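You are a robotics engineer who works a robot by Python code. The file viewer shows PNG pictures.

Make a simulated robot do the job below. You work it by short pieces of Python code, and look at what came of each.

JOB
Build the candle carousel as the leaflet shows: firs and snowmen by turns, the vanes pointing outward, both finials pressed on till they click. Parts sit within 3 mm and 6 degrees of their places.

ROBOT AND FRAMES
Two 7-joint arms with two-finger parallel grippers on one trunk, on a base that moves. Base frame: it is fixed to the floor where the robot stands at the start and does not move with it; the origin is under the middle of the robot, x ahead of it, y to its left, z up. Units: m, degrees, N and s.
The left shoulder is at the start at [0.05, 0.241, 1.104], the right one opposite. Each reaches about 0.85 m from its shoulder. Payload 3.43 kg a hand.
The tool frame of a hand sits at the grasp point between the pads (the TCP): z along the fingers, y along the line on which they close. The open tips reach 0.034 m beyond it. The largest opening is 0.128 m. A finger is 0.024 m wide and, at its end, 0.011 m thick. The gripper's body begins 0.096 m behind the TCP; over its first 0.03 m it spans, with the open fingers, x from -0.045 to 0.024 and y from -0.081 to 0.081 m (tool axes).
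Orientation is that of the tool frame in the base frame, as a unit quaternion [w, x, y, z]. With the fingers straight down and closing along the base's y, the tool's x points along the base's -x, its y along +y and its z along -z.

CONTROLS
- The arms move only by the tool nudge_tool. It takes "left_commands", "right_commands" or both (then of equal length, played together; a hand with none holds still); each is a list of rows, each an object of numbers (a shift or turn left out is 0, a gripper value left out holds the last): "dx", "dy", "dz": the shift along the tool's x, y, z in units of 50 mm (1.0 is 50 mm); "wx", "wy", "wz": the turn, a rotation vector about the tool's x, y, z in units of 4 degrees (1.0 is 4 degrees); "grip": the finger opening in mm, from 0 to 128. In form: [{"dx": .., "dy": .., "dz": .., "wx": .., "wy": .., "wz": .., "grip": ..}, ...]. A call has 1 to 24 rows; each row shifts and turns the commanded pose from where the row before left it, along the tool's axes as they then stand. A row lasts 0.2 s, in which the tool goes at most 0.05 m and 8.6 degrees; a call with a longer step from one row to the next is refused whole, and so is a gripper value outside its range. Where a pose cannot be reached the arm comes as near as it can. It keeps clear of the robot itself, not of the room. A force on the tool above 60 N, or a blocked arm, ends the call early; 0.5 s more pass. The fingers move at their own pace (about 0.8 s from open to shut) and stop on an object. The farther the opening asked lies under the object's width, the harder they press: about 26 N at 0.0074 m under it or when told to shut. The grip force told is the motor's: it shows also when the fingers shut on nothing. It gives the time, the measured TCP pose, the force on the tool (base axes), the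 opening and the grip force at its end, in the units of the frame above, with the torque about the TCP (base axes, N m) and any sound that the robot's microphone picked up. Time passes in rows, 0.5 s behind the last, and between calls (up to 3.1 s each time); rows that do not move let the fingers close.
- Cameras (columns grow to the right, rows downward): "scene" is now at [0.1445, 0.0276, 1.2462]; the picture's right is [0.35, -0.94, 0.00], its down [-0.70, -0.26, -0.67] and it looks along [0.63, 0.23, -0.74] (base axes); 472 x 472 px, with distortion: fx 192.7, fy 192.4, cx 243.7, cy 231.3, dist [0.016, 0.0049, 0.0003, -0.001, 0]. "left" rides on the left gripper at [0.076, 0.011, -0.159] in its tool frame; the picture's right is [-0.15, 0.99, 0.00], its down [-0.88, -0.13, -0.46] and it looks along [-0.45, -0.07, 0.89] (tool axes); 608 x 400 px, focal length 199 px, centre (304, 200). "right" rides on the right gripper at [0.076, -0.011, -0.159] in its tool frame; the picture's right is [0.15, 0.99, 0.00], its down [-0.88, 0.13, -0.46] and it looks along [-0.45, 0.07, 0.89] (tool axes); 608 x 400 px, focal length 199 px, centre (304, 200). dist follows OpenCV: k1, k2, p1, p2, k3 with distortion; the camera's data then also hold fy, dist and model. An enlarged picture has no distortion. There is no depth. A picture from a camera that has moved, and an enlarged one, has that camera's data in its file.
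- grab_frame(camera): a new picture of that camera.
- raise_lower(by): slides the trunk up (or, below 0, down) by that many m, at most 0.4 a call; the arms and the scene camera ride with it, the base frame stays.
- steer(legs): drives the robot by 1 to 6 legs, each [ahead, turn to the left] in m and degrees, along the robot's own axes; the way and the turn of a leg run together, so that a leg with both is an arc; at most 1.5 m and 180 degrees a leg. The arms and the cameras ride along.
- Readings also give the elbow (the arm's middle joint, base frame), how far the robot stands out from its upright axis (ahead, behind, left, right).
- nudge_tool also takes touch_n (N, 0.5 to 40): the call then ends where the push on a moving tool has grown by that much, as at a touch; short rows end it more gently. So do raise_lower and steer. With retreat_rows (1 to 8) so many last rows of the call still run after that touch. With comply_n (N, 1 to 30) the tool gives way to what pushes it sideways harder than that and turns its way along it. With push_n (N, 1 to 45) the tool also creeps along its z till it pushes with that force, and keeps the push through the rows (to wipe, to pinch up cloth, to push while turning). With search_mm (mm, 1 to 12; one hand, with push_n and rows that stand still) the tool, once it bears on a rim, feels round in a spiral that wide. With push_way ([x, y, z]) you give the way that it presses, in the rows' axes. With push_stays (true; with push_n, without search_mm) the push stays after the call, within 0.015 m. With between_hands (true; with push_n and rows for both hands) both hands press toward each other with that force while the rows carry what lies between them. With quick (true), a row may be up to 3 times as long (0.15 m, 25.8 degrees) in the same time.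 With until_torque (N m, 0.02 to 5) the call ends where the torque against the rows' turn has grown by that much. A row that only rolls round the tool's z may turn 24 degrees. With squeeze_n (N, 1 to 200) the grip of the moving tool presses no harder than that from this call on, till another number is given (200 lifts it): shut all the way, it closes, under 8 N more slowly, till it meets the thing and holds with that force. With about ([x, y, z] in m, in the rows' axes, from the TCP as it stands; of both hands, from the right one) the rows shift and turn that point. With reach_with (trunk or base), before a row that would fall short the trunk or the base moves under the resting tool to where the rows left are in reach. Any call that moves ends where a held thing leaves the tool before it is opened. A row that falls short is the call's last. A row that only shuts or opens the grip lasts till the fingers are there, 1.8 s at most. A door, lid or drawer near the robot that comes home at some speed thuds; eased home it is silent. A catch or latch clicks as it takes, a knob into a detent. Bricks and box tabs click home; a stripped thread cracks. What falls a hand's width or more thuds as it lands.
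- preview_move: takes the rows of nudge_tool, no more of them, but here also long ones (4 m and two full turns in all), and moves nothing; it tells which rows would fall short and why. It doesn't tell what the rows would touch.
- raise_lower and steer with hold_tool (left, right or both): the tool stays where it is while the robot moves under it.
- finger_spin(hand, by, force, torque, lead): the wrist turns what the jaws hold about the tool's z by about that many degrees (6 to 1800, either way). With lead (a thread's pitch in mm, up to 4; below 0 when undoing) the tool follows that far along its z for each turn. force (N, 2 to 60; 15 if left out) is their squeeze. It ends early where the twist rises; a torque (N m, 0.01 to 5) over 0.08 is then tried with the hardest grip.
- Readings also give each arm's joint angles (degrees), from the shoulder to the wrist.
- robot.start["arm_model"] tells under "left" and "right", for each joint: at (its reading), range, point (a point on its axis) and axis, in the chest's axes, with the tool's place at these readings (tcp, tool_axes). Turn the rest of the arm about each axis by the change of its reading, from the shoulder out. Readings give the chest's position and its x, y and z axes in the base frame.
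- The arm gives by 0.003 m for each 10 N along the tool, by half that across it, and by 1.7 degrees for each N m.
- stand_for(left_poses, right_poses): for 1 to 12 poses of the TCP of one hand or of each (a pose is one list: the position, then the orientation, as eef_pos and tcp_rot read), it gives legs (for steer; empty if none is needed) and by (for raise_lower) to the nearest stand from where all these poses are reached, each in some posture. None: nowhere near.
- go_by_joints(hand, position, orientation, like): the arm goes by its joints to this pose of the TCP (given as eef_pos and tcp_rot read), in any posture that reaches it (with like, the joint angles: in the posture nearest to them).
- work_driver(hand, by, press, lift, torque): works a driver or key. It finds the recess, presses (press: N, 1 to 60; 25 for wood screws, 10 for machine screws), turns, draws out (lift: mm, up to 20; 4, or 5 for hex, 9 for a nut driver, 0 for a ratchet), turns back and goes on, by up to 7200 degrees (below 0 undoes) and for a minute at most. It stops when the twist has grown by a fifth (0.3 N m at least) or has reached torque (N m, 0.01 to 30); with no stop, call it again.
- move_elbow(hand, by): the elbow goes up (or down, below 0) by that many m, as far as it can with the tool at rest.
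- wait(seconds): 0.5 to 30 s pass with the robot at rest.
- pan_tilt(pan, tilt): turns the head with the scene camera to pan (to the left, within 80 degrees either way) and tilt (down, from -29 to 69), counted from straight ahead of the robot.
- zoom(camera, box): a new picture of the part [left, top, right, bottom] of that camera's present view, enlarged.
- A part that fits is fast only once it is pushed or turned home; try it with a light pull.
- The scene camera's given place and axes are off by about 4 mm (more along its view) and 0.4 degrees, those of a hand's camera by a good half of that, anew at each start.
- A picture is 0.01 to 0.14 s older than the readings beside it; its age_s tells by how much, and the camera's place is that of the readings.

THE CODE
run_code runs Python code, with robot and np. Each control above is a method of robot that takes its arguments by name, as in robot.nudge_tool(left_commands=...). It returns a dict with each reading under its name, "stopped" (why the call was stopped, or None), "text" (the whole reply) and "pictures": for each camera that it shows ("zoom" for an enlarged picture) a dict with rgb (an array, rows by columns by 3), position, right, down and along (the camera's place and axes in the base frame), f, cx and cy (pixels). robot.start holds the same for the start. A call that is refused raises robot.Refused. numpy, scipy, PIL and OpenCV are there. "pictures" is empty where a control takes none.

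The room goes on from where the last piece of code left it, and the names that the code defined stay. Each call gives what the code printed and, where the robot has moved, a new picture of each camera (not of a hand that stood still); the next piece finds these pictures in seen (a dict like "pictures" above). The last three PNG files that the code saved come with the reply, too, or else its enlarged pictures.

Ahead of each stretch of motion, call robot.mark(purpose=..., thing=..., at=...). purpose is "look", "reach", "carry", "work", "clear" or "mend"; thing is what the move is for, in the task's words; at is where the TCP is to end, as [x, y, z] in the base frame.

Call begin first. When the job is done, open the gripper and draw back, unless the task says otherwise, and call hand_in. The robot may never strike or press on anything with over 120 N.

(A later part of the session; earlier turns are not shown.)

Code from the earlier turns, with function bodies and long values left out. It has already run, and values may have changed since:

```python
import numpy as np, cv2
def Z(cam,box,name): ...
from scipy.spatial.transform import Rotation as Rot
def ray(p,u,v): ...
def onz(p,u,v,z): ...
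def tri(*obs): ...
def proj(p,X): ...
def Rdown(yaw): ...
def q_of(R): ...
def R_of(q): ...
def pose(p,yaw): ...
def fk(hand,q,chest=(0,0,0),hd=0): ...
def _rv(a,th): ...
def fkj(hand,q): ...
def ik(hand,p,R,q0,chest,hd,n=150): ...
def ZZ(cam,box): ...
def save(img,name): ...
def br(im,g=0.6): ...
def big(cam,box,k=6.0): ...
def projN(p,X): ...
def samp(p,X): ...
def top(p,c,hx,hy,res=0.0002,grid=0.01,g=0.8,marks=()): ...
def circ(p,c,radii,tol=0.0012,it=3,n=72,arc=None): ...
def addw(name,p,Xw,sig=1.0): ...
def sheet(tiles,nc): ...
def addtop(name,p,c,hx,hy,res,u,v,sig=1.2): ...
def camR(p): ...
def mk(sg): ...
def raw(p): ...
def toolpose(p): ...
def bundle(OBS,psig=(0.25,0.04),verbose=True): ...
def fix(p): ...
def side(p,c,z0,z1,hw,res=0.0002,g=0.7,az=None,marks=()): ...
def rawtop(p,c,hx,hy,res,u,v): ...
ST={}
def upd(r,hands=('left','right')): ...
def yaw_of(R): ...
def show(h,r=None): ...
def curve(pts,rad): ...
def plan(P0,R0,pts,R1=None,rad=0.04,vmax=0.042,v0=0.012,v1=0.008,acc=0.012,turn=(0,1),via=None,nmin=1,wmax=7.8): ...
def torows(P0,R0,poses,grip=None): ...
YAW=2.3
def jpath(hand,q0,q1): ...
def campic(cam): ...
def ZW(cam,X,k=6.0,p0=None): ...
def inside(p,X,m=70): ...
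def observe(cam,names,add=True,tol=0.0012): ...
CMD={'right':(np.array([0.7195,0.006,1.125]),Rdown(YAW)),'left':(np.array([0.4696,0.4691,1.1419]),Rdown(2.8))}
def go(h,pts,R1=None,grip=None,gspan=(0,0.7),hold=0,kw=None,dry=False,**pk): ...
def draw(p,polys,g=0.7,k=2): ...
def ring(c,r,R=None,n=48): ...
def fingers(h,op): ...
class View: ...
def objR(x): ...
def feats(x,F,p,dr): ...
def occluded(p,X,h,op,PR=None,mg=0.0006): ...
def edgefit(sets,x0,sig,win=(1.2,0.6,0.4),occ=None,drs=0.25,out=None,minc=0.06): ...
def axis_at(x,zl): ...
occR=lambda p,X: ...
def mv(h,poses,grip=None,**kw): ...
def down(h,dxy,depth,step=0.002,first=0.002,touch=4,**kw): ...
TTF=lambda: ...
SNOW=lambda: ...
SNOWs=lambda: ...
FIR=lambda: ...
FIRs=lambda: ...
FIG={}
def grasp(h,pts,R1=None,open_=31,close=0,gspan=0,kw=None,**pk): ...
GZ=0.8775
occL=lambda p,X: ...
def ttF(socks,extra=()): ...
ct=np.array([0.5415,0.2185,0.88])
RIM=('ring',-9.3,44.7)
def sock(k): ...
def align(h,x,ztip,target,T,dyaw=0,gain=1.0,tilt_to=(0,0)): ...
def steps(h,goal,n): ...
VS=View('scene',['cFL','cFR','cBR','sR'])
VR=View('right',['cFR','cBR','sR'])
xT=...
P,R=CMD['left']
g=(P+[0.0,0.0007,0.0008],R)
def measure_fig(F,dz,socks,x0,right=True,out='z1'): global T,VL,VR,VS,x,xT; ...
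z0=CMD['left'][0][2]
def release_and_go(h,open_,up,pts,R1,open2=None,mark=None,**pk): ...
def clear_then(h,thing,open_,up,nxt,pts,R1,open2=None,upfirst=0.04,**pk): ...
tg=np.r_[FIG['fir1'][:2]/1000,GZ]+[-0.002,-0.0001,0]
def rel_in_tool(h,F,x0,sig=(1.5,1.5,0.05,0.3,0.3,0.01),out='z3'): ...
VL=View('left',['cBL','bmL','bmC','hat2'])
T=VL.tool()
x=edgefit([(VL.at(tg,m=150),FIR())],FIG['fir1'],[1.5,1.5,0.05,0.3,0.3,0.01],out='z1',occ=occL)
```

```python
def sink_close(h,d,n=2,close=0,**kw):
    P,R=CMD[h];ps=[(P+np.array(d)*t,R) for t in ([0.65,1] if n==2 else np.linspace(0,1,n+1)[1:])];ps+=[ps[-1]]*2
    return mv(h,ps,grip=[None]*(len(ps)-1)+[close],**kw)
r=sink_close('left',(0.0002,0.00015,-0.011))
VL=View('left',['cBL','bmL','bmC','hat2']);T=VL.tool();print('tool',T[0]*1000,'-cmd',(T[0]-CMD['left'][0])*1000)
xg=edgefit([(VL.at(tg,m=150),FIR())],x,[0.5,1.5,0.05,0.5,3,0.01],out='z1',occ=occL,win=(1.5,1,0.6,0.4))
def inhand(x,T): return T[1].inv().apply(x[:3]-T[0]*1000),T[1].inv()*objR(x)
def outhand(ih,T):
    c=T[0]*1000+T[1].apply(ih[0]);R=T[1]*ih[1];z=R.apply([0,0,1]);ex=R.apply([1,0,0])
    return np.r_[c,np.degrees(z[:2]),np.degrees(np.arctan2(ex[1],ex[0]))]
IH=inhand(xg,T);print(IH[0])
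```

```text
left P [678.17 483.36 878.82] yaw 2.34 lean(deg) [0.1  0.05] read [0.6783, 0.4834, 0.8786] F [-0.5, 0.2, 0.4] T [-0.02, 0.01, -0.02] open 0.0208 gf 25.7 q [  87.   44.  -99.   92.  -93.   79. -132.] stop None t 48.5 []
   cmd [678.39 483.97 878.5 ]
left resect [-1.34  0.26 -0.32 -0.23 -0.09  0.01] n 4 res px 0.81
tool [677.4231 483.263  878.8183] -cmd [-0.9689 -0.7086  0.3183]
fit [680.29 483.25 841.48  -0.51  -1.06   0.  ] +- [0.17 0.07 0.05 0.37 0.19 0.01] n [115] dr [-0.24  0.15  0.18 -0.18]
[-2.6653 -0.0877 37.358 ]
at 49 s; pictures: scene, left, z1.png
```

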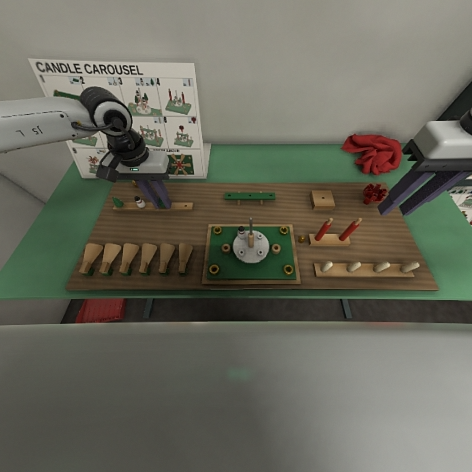

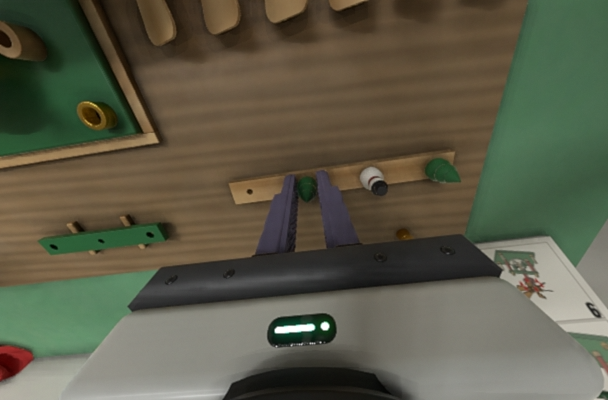

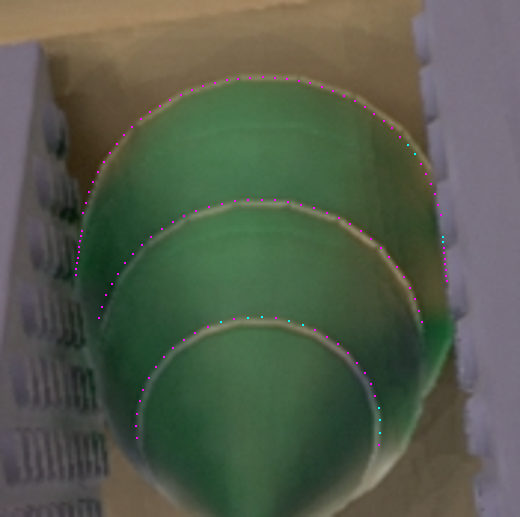

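```python
def measureT(socks,cams=('scene','right')):
    global xT,VS,VR
    VS=View('scene',['cFL','cFR','cBR','sR'],verbose=False);VR=View('right',['cFR','cBR','sR'],verbose=False)
    xT=edgefit([(VS.at(ct),ttF(socks,[RIM])),(VR.at(ct),ttF(socks,[RIM]))],xT,[2,2,0.5,2,2,8],out='z2',win=(2.5,1.5,1,0.6,0.4))
measureT(['FL','FR','BR'])
def goal_for(IH,ztip,target,yaw,lean=(0,0)):
    """tool pose that puts the held part's point at target with its axis leaning as given"""
    R=Rdown(yaw);z=(R*IH[1]).apply([0,0,1]);w=np.array([np.radians(lean[0]),np.radians(lean[1]),1]);w/=np.linalg.norm(w)
    R=Rot.from_rotvec(np.cross(z,w))*R
    return (np.array(target)-R.apply(IH[0]+IH[1].apply([0,0,ztip])))/1000,R
g=goal_for(IH,-9,sock('FL')+[0,0,2.5],YAW,lean=(0,0.5));print(g[0])
robot.mark(purpose='carry',thing='fir',at=[float(v) for v in g[0]-[0,0,0.0115]])
P,R=CMD['left']
r=go('left',[P+[0,0,0.08],(0.522,0.30,0.965),np.r_[g[0][:2],0.958],g[0]],g[1],rad=[0.06,0.05,0.018],turn=(0.2,0.8),v0=0.005,acc=0.008,vmax=0.04,v1=0.004,hold=1)
def measure_fig(F,socks,out='z1'):
    global VL,VS,VR,T,xT,x
    VL=View('left',['cFL','cBL','sL','cFR'],verbose=False);VS=View('scene',['cFL','cFR','cBR','sR'],verbose=False);VR=View('right',['cFR','cBR','sR'],verbose=False)
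    T=VL.tool();print('tool',T[0]*1000,'-cmd',(T[0]-CMD['left'][0])*1000);c=T[0]+[0,0,-0.03];x0=outhand(IH,T);print('expected',x0.round(2))
    x=edgefit([(VL.at(c,m=150),F()),(VS.at(c,m=150),F())],x0,[0.4,1,0.3,0.5,1.5,0.01],out=out,occ=occL,win=(1.2,0.8,0.5,0.4))
    xT=edgefit([(VL.at(ct,m=150,k=4),ttF(socks,[RIM])),(VS.at(ct),ttF(socks,[RIM])),(VR.at(ct),ttF(socks,[RIM]))],xT,[2,2,0.5,2,2,8],out='z2',occ=occL,win=(2,1.5,1,0.6,0.4))
measure_fig(FIR,['FR','BR']);print(sock('FL'),axis_at(x,-9))
```

```text
fit [542.02 219.27 884.43   1.34   1.39   1.36] +- [0.02 0.03 0.04 0.05 0.05 0.06] n [589, 576] dr [-0.04  0.02 -0.08  0.02 -0.13  0.02  0.07  0.14  0.03  0.15  0.02 -0.08
 -0.02  0.02]
[0.5164 0.2424 0.9333]
left P [516.01 242.53 933.77] yaw 2.44 lean(deg) [-0.21 -1.45] read [0.5159, 0.2434, 0.9328] F [-0.1, -0.2, -0.4] T [0.02, 0.02, 0.02] open 0.0208 gf 25.8 q [ 94.  16. -97. 115. -89.  82. -81.] stop None t 51.8 []
   cmd [516.36 242.42 933.29] cam-cmd [-0.35  0.11  0.48] read-cmd [-0.46  0.98 -0.49] rows 15
tool [515.2002 242.8219 933.36  ] -cmd [-1.1617  0.4022  0.0742]
expected [517.7  241.92 896.     0.06   0.31   0.16]
fit [517.77 242.31 895.99  -0.36  -0.46   0.16] +- [0.17 0.08 0.27 0.34 0.2  0.01] n [111, 97] dr [-0.03  0.04  0.08 -0.25 -0.02  0.2   0.27 -0.11]
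fit [542.01 219.2  884.47   1.34   1.41   1.44] +- [0.02 0.03 0.03 0.05 0.06 0.07] n [284, 366, 481] dr [-0.01 -0.05  0.   -0.    0.12 -0.05  0.03 -0.09  0.02  0.04  0.16 -0.05
 -0.03  0.02  0.02]
[518.8593 241.2134 884.4687] [517.8318 242.3847 886.9904]
at 52 s; pictures: scene, left, z1.png, z2.png
```

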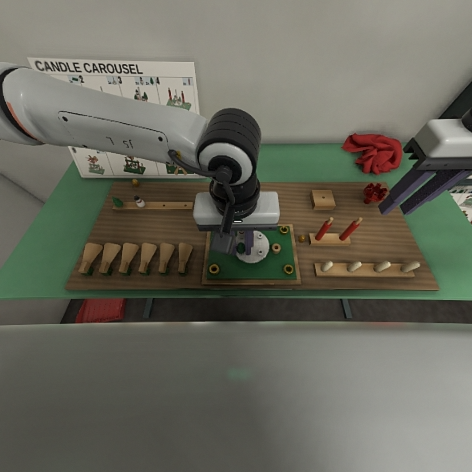

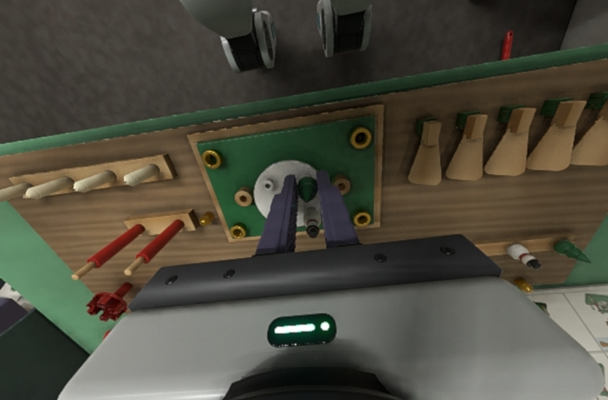

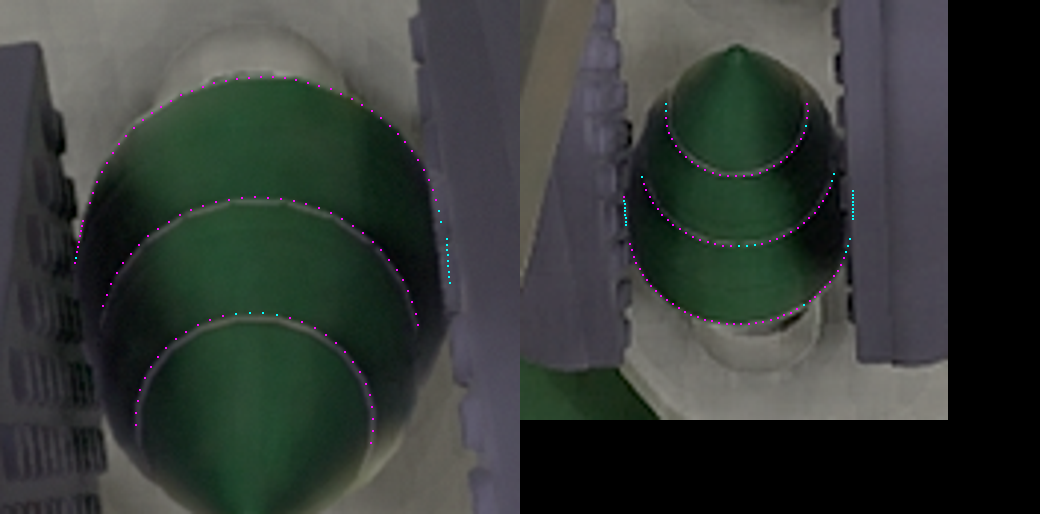

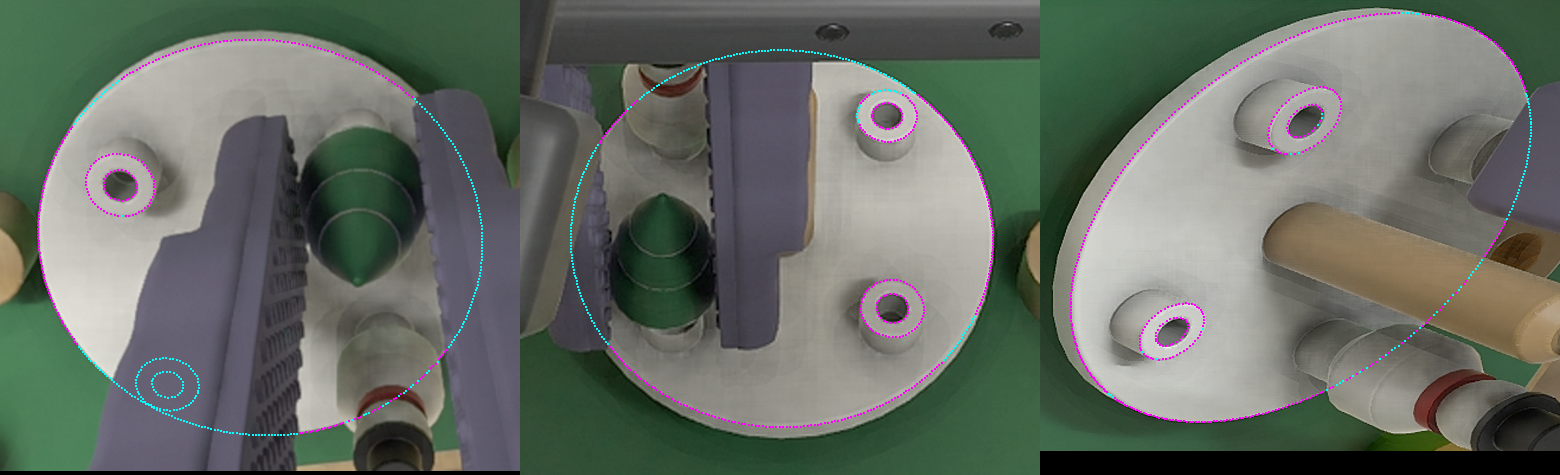

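```python
z0=CMD['left'][0][2]
r=down('left',(0.00065,-0.00085),0.014,step=0.0013,first=0.0005,touch=3)
print('sank',(z0-CMD['left'][0][2])*1000)
measure_fig(FIR,['FR','BR']);print(sock('FL'),axis_at(x,0))
```

```text
left P [516.09 241.77 928.06] yaw 2.41 lean(deg) [-0.29 -1.42] read [0.5159, 0.2412, 0.9283] F [0.4, -0.2, -0.3] T [0.03, 0.01, -0.01] open 0.0208 gf 26.0 q [ 93.  16. -97. 115. -90.  82. -81.] stop stopped in row 8 (left hand): the force on the tool changed by as much as was asked; the commanded pose now lies on the row's line, as far along as the tool got t 54.0 []
   cmd [515.99 241.49 928.18]
sank 5.10749179508041
tool [516.0984 241.6928 928.337 ] -cmd [-0.9135  0.1231  0.1587]
expected [518.59 240.8  890.98   0.08   0.31   0.15]
fit [518.63 240.84 890.97  -0.25   0.3    0.15] +- [0.18 0.07 0.28 0.35 0.2  0.01] n [121, 103] dr [-0.31  0.05  0.1  -0.15 -0.08  0.15  0.26 -0.11]
fit [541.84 219.13 884.5    0.72   1.43   1.13] +- [0.02 0.03 0.04 0.06 0.07 0.07] n [272, 327, 471] dr [-0.05 -0.05  0.   -0.    0.1  -0.08  0.02 -0.14 -0.05  0.03  0.18  0.03
 -0.01 -0.03  0.02]
[518.8015 241.2665 884.2382] [518.6261 240.8391 890.9729]
at 54 s; pictures: scene, left, z1.png, z2.png
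```

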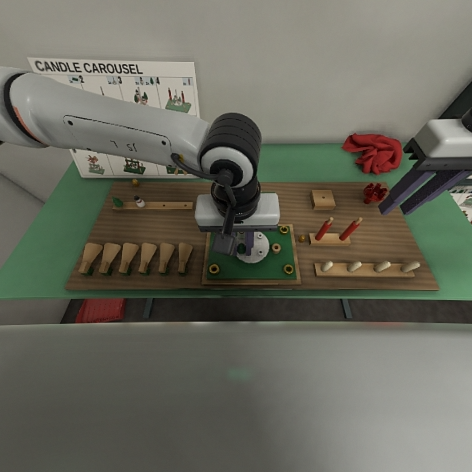

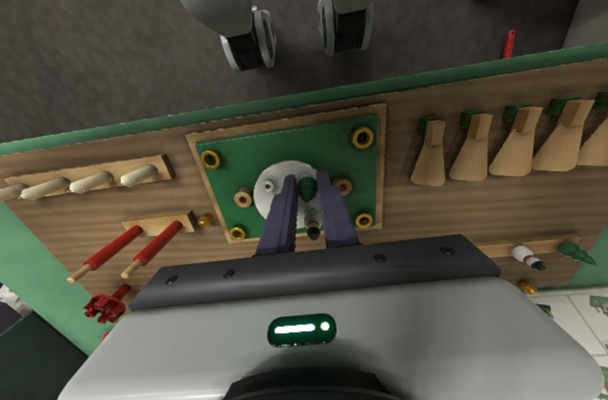

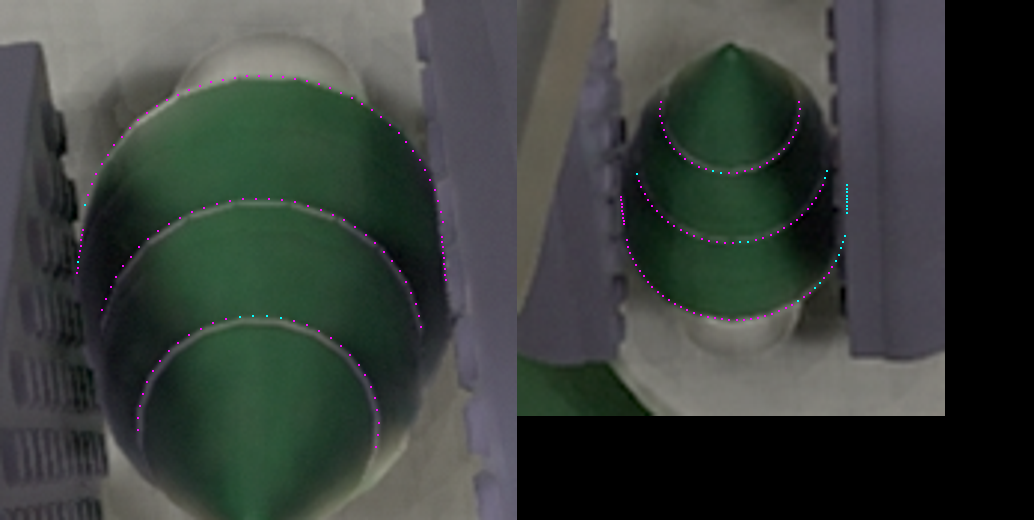

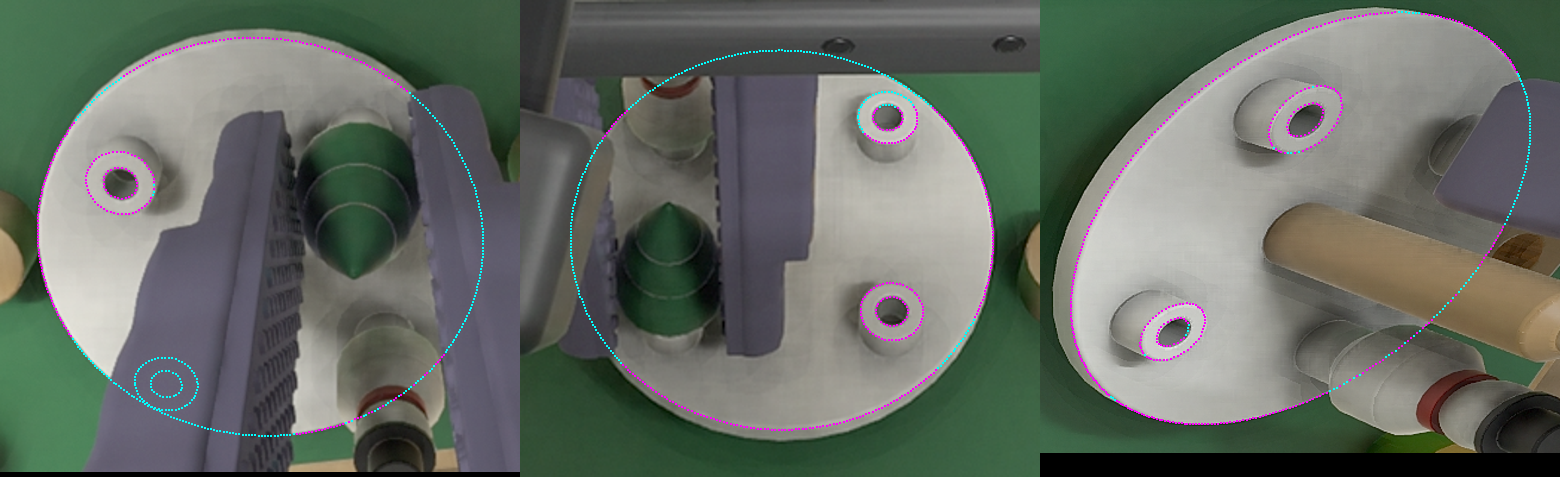

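```python
z0=CMD['left'][0][2]
r=down('left',(0.0001,0.0004),0.0095,step=0.0012,first=0.0003,touch=4)
print('sank',(z0-CMD['left'][0][2])*1000)
measure_fig(FIR,['FR','BR']);print(sock('FL'),axis_at(x,0))
```

```text
left P [516.68 242.86 922.35] yaw 2.45 lean(deg) [-0.15 -1.44] read [0.5157, 0.2419, 0.9198] F [-0.6, 0.5, 0.9] T [0.03, 0.0, 0.02] open 0.0208 gf 25.7 q [ 92.  16. -98. 115. -91.  81. -81.] stop stopped in row 9 (left hand): the force on the tool changed by as much as was asked; the commanded pose now lies on the row's line, as far along as the tool got t 56.4 []
   cmd [516.19 242.38 921.07]
sank 7.105130457281339
tool [515.8288 242.0812 921.5625] -cmd [-1.2831  0.1115  0.4894]
expected [518.36 241.15 884.21   0.01   0.36   0.15]
fit [518.39 241.09 884.14  -0.36   0.58   0.15] +- [0.18 0.07 0.28 0.36 0.21 0.01] n [120, 101] dr [-0.27 -0.01  0.05 -0.16 -0.05  0.11  0.26 -0.12]
fit [541.02 219.25 884.45  -0.66   1.63   0.14] +- [0.02 0.03 0.04 0.06 0.07 0.07] n [270, 282, 454] dr [-0.07 -0.03  0.   -0.    0.09 -0.08  0.01 -0.06 -0.07  0.05  0.15  0.
 -0.04 -0.05  0.03]
[518.3804 241.7705 883.5436] [518.3881 241.0857 884.1383]
at 56 s; pictures: scene, left, z1.png, z2.png
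```

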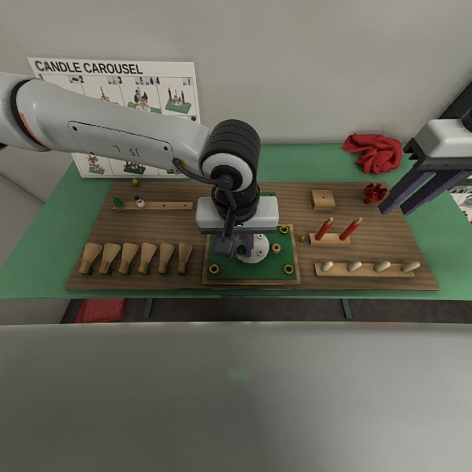

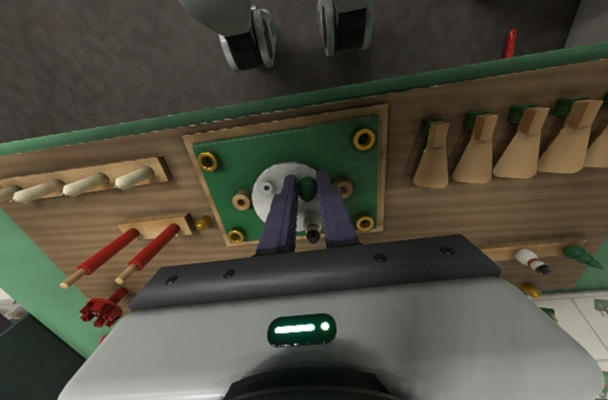

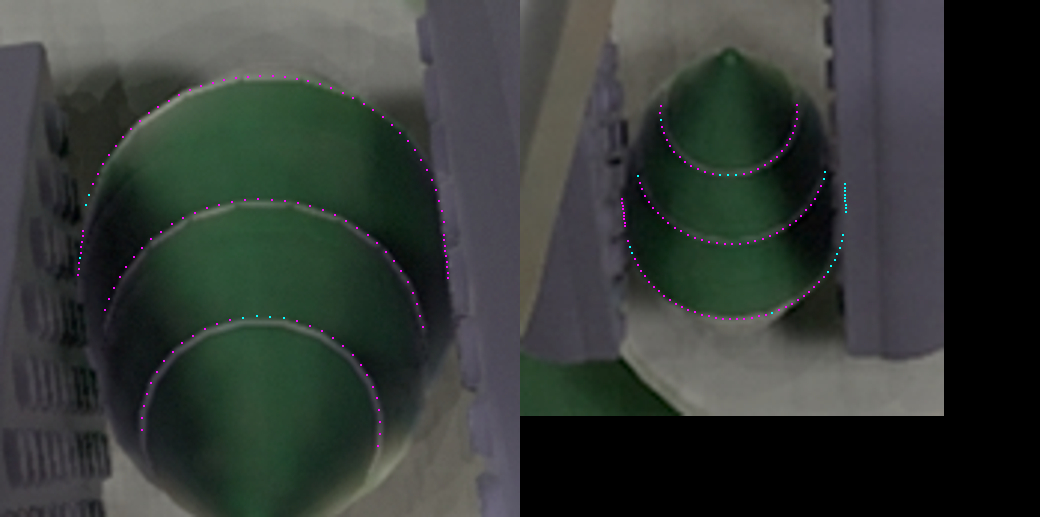

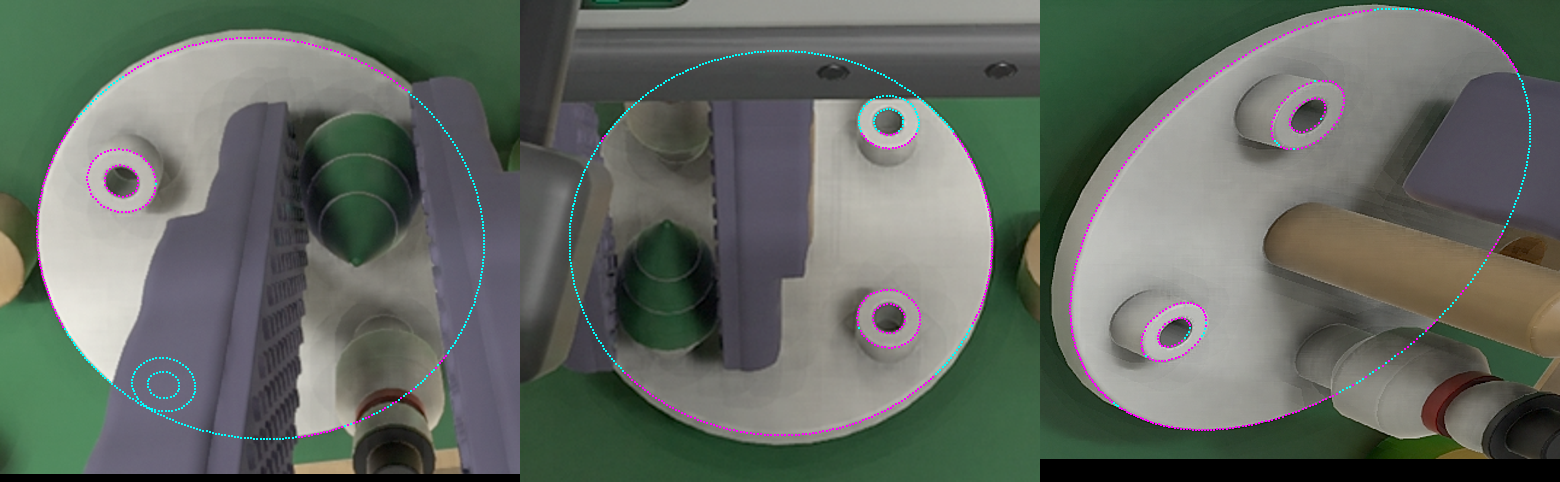

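```python
tg=np.r_[FIG['hat2'][:2]/1000,GZ]+[-0.0015,-0.0001,0]
r=clear_then('left','fir',28,0.066,'snowman',[(0.525,0.31,0.987),tg+[0,0,0.08],tg+[0,0,0.012]],Rdown(YAW),open2=33,rad=[0.024,0.05,0.04],turn=(0.2,0.7),v0=0.008,acc=0.008,v1=0.005)
def pre_check(F,x0,tg):
    global VL,T,x
    VL=View('left');T=VL.tool();print('tool',T[0]*1000,'-cmd',(T[0]-CMD['left'][0])*1000,'part',x0[:3])
    x=edgefit([(VL.at(tg,m=150),F())],x0,[2,2,0.05,0.2,0.2,0.01],out='z1',occ=occL,win=(2.2,1.4,0.8,0.4))
    print('part in tool',inhand(x,T)[0])
pre_check(SNOW,FIG['hat2'],tg)
```

```text
left P [517.37 242.4  921.2 ] yaw 2.39 lean(deg) [-0.19 -1.47] read [0.5165, 0.242, 0.92] F [0.1, 0.2, 0.5] T [-0.03, 0.0, 0.03] open 0.0277 gf 0.0 q [ 92.  16. -98. 115. -91.  81. -82.] stop None t 57.4 []
   cmd [517.11 241.97 921.07]
left P [676.31 550.39 888.42] yaw 2.36 lean(deg) [ 0.08 -0.12] read [0.6766, 0.5498, 0.8884] F [0.2, -0.1, -0.4] T [-0.01, 0.06, 0.01] open 0.0327 gf 0.0 q [  86.   52.  -98.   90.  -92.   79. -142.] stop None t 60.9 []
   cmd [676.11 548.65 889.5 ]
tool [676.3146 550.3932 888.4228] -cmd [ 0.2001  1.7462 -1.0772] part [677.6144 548.747  840.4058]
fit [678.22 549.93 840.41   0.22   0.04   0.  ] +- [0.11 0.04 0.05 0.16 0.09 0.01] n [144] dr [-0.04  0.09  0.2  -0.03  0.12]
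part in tool [-1.8188 -0.4363 48.0185]
at 61 s; pictures: scene, left, z1.png
```

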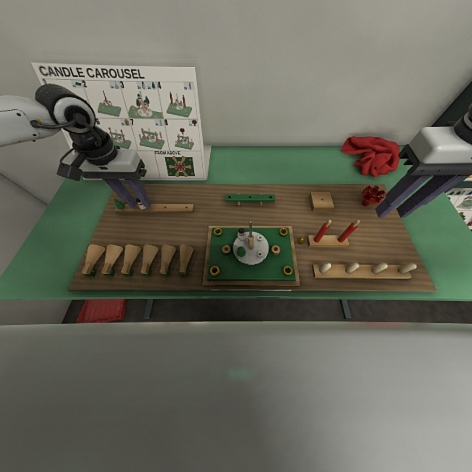

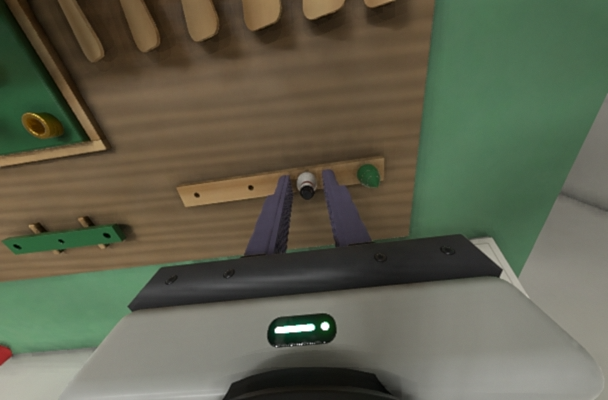

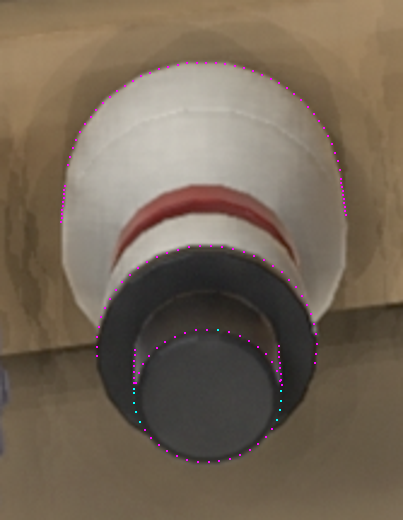

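```python
r=sink_close('left',(0,-0.0001,-0.0108))
def post_grasp(F,x0,tg,z0):
    global VL,T,IH,xg
    VL=View('left',['cBL','bmL'],verbose=False);VS=View('scene',['cFL','cFR','cBL','bmL'],verbose=False);T=VL.tool();print('tool',T[0]*1000,'-cmd',(T[0]-CMD['left'][0])*1000)
    Tt=View('left').tool()
    xs=np.array(x0);
    # own camera alone, z of the figure known, x as measured in the rack
    xg=edgefit([(VL.at(tg,m=150),F())],xs,[1.2,1.5,0.05,0.4,3,0.01],out='z1',occ=occL,win=(1.8,1.1,0.6,0.4))
    IH=inhand(xg,T);print('in hand',IH[0])
post_grasp(SNOW,FIG['hat2'],tg,840.5)
```

```text
left P [676.05 548.24 878.13] yaw 2.27 lean(deg) [ 0.1  -0.03] read [0.675, 0.5498, 0.8784] F [0.4, 0.0, -0.5] T [-0.02, -0.02, 0.01] open 0.0194 gf 26.2 q [  85.   52.  -98.   90.  -93.   78. -142.] stop None t 62.3 []
   cmd [676.11 548.55 878.7 ]
tool [675.8393 548.4243 878.8532] -cmd [-0.2752 -0.1227  0.1532]
fit [678.17 548.53 840.41   0.34  -0.55   0.  ] +- [0.16 0.07 0.05 0.25 0.13 0.01] n [118] dr [-0.    0.13  0.23  0.03  0.14]
in hand [-2.1935  0.0657 38.4532]
at 62 s; pictures: scene, left, z1.png
```

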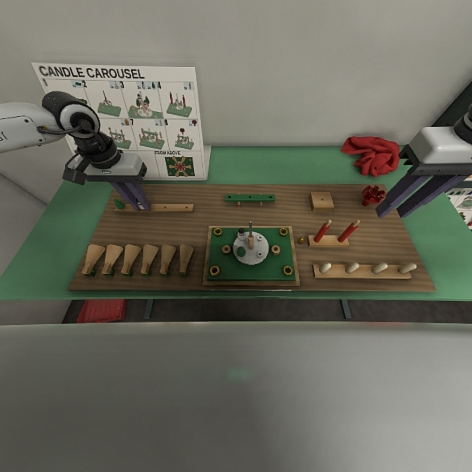

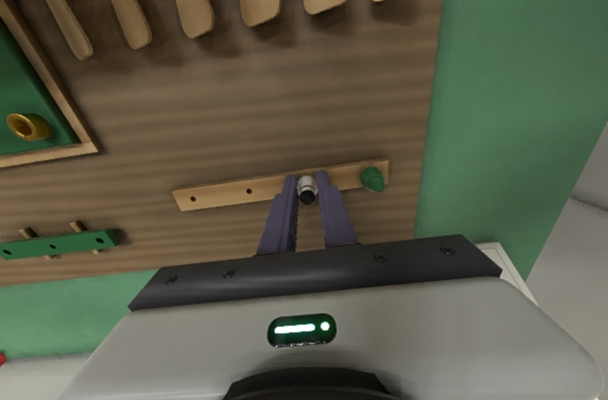

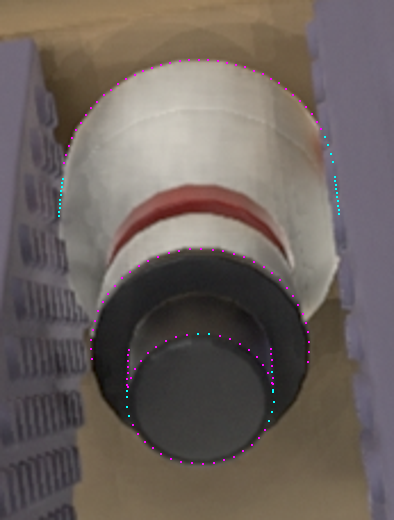

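```python
measureT(['FR','BR'])
g=goal_for(IH,-8,sock('FR')+[0.6,0,2.2],YAW,lean=(0,0));print(g[0])
robot.mark(purpose='carry',thing='snowman',at=[float(v) for v in g[0]-[0,0,0.011]])
P,R=CMD['left']
r=go('left',[P+[0,0,0.10],(0.505,0.31,0.985),np.r_[0.509,g[0][1],0.985],np.r_[g[0][:2],0.955],g[0]],g[1],rad=[0.075,0.06,0.018,0.01],turn=(0.2,0.8),v0=0.005,acc=0.008,vmax=0.042,v1=0.004,hold=1)
measure_fig(SNOW,['BR']);print(sock('FR'),axis_at(x,-8))
```

```text
fit [541.54 219.42 884.38   0.11   1.68  -0.  ] +- [0.02 0.03 0.04 0.05 0.06 0.07] n [503, 501] dr [-0.05  0.   -0.09  0.01  0.08  0.14  0.03 -0.07 -0.04  0.03]
[0.517  0.1971 0.9337]
left P [516.97 195.62 934.3 ] yaw 2.42 lean(deg) [ 0.6  -0.57] read [0.5154, 0.1968, 0.9321] F [0.0, 0.6, -0.4] T [0.0, 0.0, 0.0] open 0.0194 gf 25.7 q [ 94.   6. -97. 108. -89.  82. -79.] stop None t 66.2 []
   cmd [516.99 197.1  933.71] cam-cmd [-0.02 -1.47  0.59] read-cmd [-1.59 -0.3  -1.61] rows 18
tool [516.0013 196.3871 933.5126] -cmd [-0.9882 -0.7113 -0.2022]
expected [518.56 196.19 895.08  -0.01  -0.09   0.23]
fit [518.4  196.34 895.11   0.47  -0.31   0.23] +- [0.2  0.09 0.29 0.27 0.15 0.01] n [111, 26] dr [ 0.    0.03  0.25 -0.06  0.13 -0.    0.01 -0.    0.19 -0.  ]
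fit [541.53 219.45 884.35   0.05   1.75   0.22] +- [0.03 0.04 0.05 0.06 0.08 0.11] n [307, 187, 383] dr [-0.09 -0.06  0.1  -0.01 -0.06  0.09  0.16  0.    0.06]
[519.0304 196.7827 885.0601] [518.3308 196.3867 887.1082]
at 66 s; pictures: scene, left, z1.png, z2.png
```

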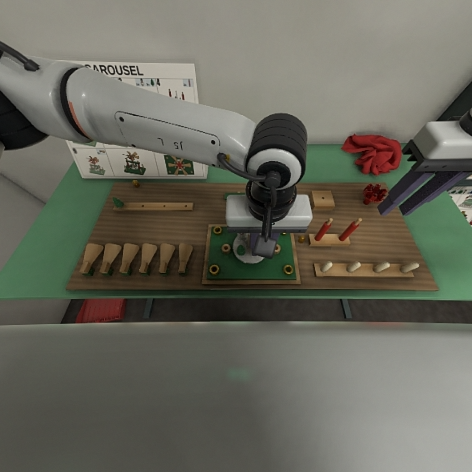

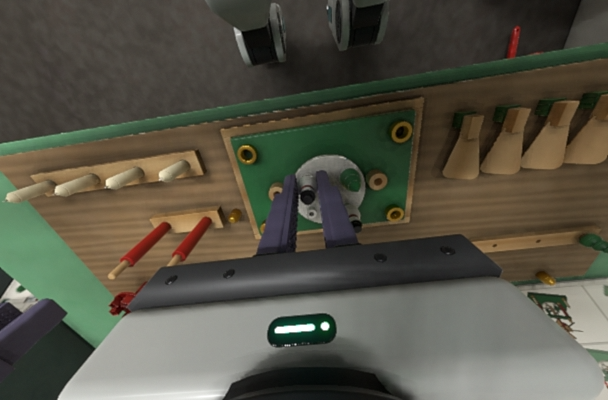

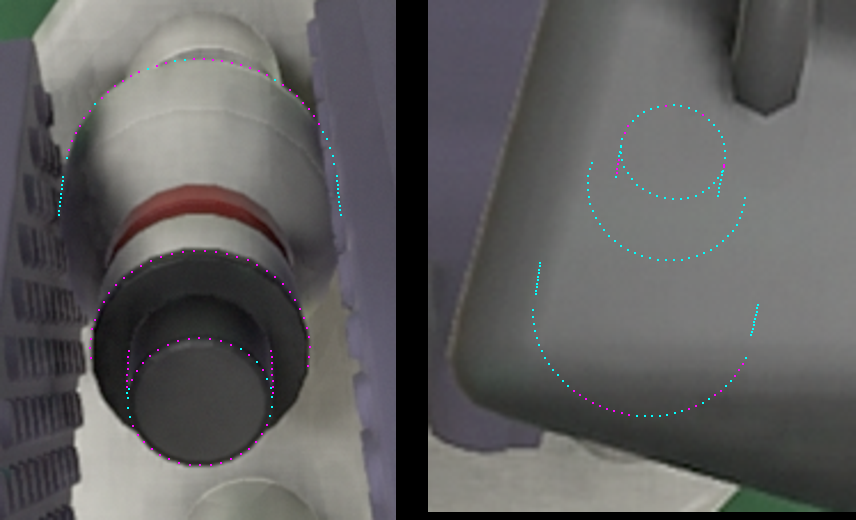

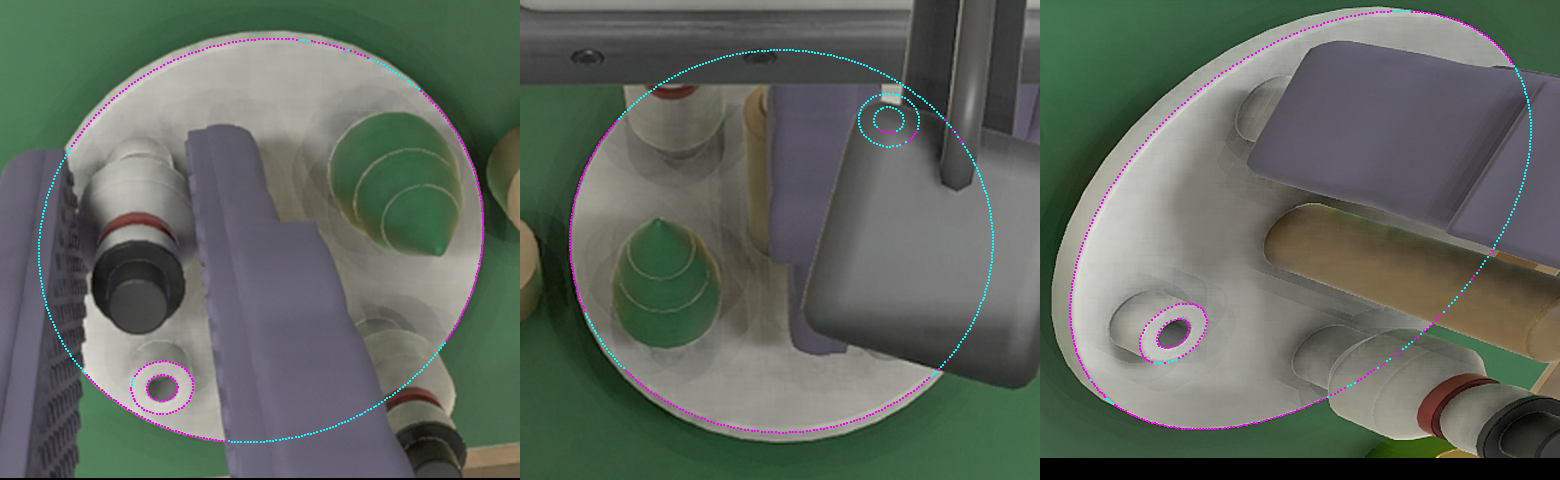

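```python
z0=CMD['left'][0][2]
r=down('left',(0.0004,0.0001),0.015,step=0.0013,first=0.0007,touch=6)
print('sank',(z0-CMD['left'][0][2])*1000)
measure_fig(SNOW,['BR']);print(sock('FR'),axis_at(x,0))
```

```text
left P [517.1  194.26 921.24] yaw 2.22 lean(deg) [ 0.55 -0.61] read [0.5168, 0.1963, 0.9214] F [-2.1, -2.1, 5.7] T [-0.05, 0.08, -0.02] open 0.0194 gf 26.0 q [ 93.   6. -98. 108. -90.  81. -79.] stop None t 69.0 []
   cmd [517.39 197.2  918.71]
sank 15.000000000000014
tool [515.8548 195.7858 921.2058] -cmd [-1.5347 -1.4127  2.491 ]
expected [518.38 195.55 882.77   0.04  -0.04   0.17]
fit [518.33 195.59 882.82   0.38  -0.06   0.17] +- [0.2  0.09 0.29 0.29 0.17 0.01] n [115, 39] dr [ 0.    0.03  0.22  0.05  0.13  0.   -0.01  0.08 -0.01 -0.03]
fit [540.57 217.94 884.36  -2.    -1.23   0.14] +- [0.03 0.04 0.05 0.07 0.09 0.11] n [293, 137, 342] dr [ 0.   -0.05  0.08 -0.    0.    0.06  0.17  0.04  0.03]
[518.0602 195.3018 883.0908] [518.3264 195.5935 882.8216]
at 69 s; pictures: scene, left, z1.png, z2.png
```

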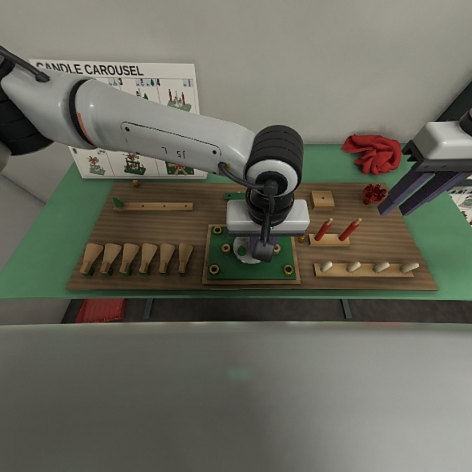

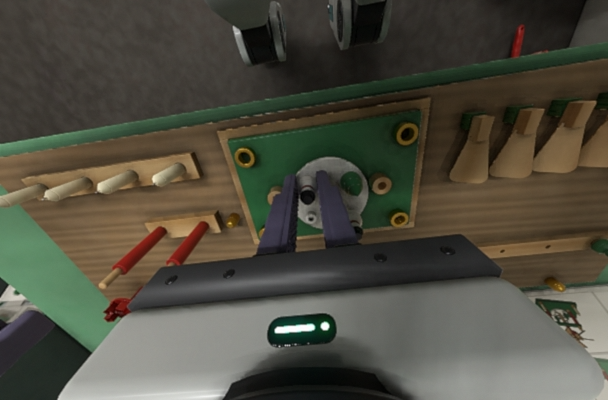

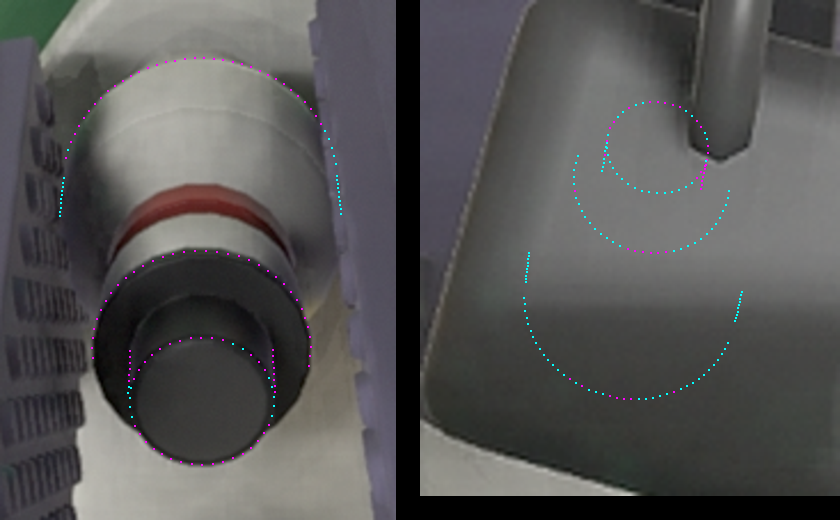

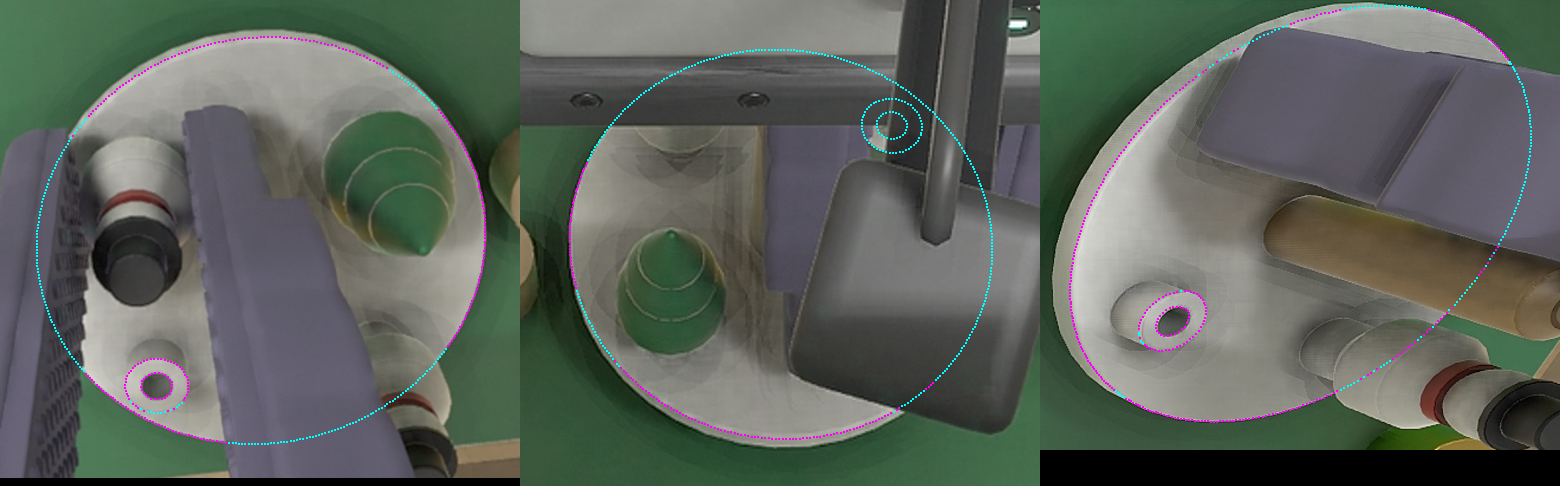

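```python
tg=np.r_[FIG['fir2'][:2]/1000,GZ]+[0.0025,0.0001,0]
def clear_then(h,thing,open_,up,nxt,pts,R1,open2=None,ease=(0,0,0),drift=(0,0),**pk):
    P,R=CMD[h];robot.mark(purpose='clear',thing=thing,at=[float(v) for v in P+[*drift,up]])
    ps=[(P+np.array(ease),R)]*(2 if np.any(ease) else 1);P=ps[0][0]
    mv(h,ps,grip=[None]*(len(ps)-1)+[open_])
    robot.mark(purpose='reach',thing=nxt,at=[float(v) for v in pts[-1]])
    poses=plan(P,R,[P+[*drift,up]]+list(pts),R1,**pk);poses+=[poses[-1]];n=len(poses);assert n<=24,n
    g=[open_]*n
    if open2 is not None: g[n//2:]=[open2]*(n-n//2)
    return mv(h,poses,grip=g)
r=clear_then('left','snowman',28,0.07,'fir',[(0.512,0.31,0.99),tg+[0,0,0.085],tg+[0,0,0.012]],Rdown(YAW+8),open2=33,ease=(-0.001,-0.001,0.002),drift=(-0.004,0),rad=[0.022,0.05,0.04],turn=(0.3,0.8),v0=0.008,acc=0.008,v1=0.005)
pre_check(FIR,FIG['fir2']+[0,0,0.4,0,0,0],tg)
```

```text
left P [515.8  195.88 920.16] yaw 2.45 lean(deg) [ 0.5  -0.57] read [0.5168, 0.1963, 0.9213] F [-0.3, 0.7, -0.9] T [0.01, 0.0, -0.02] open 0.0277 gf 0.2 q [ 93.   6. -98. 108. -90.  81. -79.] stop None t 69.9 []
   cmd [516.39 196.2  920.71]
left P [679.05 612.72 888.73] yaw 10.31 lean(deg) [ 0.03 -0.06] read [0.6785, 0.6129, 0.8881] F [0.2, -0.5, 0.1] T [-0.04, 0.0, 0.0] open 0.0327 gf 0.0 q [  88.   57.  -98.   85.  -90.   80. -144.] stop None t 73.9 []
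   cmd [677.54 613.49 889.5 ]
tool [679.048  612.7226 888.7316] -cmd [ 1.5088 -0.7723 -0.7684] part [675.0392 613.3949 841.3862]
fit [675.74 614.36 841.38  -0.27  -0.17   0.  ] +- [0.11 0.05 0.05 0.19 0.13 0.01] n [112] dr [-0.42  0.16  0.13 -0.4 ]
part in tool [ 2.9684  2.2575 47.3439]
at 74 s; pictures: scene, left, z1.png
```

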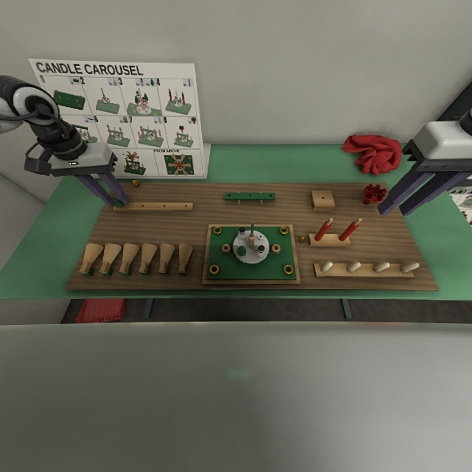

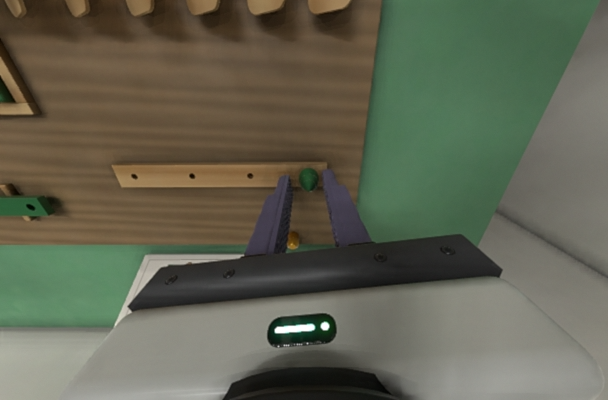

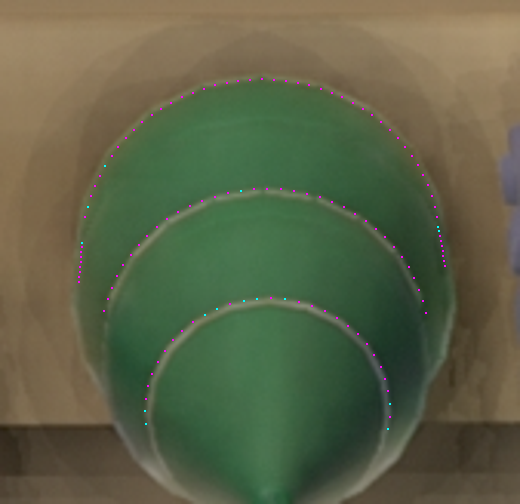

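```python
r=sink_close('left',(-0.0006,0.0018,-0.0108))
post_grasp(FIR,FIG['fir2']+[0,0,0.4,0,0,0],tg,841.4)
```

```text
left P [678.75 613.36 877.74] yaw 10.37 lean(deg) [-0.12 -0.15] read [0.6781, 0.6131, 0.8774] F [-0.8, -0.1, 0.1] T [0.03, 0.01, 0.02] open 0.0205 gf 26.1 q [  86.   57.  -99.   84.  -91.   78. -144.] stop None t 75.2 []
   cmd [676.94 615.29 878.7 ]
numpy/_core/fromnumeric.py:3860: RuntimeWarning: Mean of empty slice.
  return _methods._mean(a, axis=axis, dtype=dtype,
numpy/_core/_methods.py:144: RuntimeWarning: invalid value encountered in scalar divide
  ret = ret.dtype.type(ret / rcount)
Traceback (most recent call last):
  File "code54", line 5, in post_grasp
    VL=View('left',['cBL','bmL'],verbose=False);VS=View('scene',['cFL','cFR','cBL','bmL'],verbose=False);T=VL.tool();print('tool',T[0]*1000,'-cmd',(T[0]-CMD['left'][0])*1000)
  File "code32", line 7, in __init__
    cc,rr,e=circ(p,LM[n],RAD[n],tol=0.0014)
            ~~~~^^^^^^^^^^^^^^^^^^^^^^^^^^^
  File "code18", line 19, in circ
    s=least_squares(f,np.r_[c[:2],radii]*1000,loss='cauchy',f_scale=0.12)
  File "code18", line 18, in <lambda>
    f=lambda x:(np.linalg.norm(P-x[:2]/1000,axis=1)*1000-x[2:][I])*W
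                                                         ~~~~~^^^
IndexError: arrays used as indices must be of integer (or boolean) type
at 75 s; pictures: scene, left, 490_zoom.png
```

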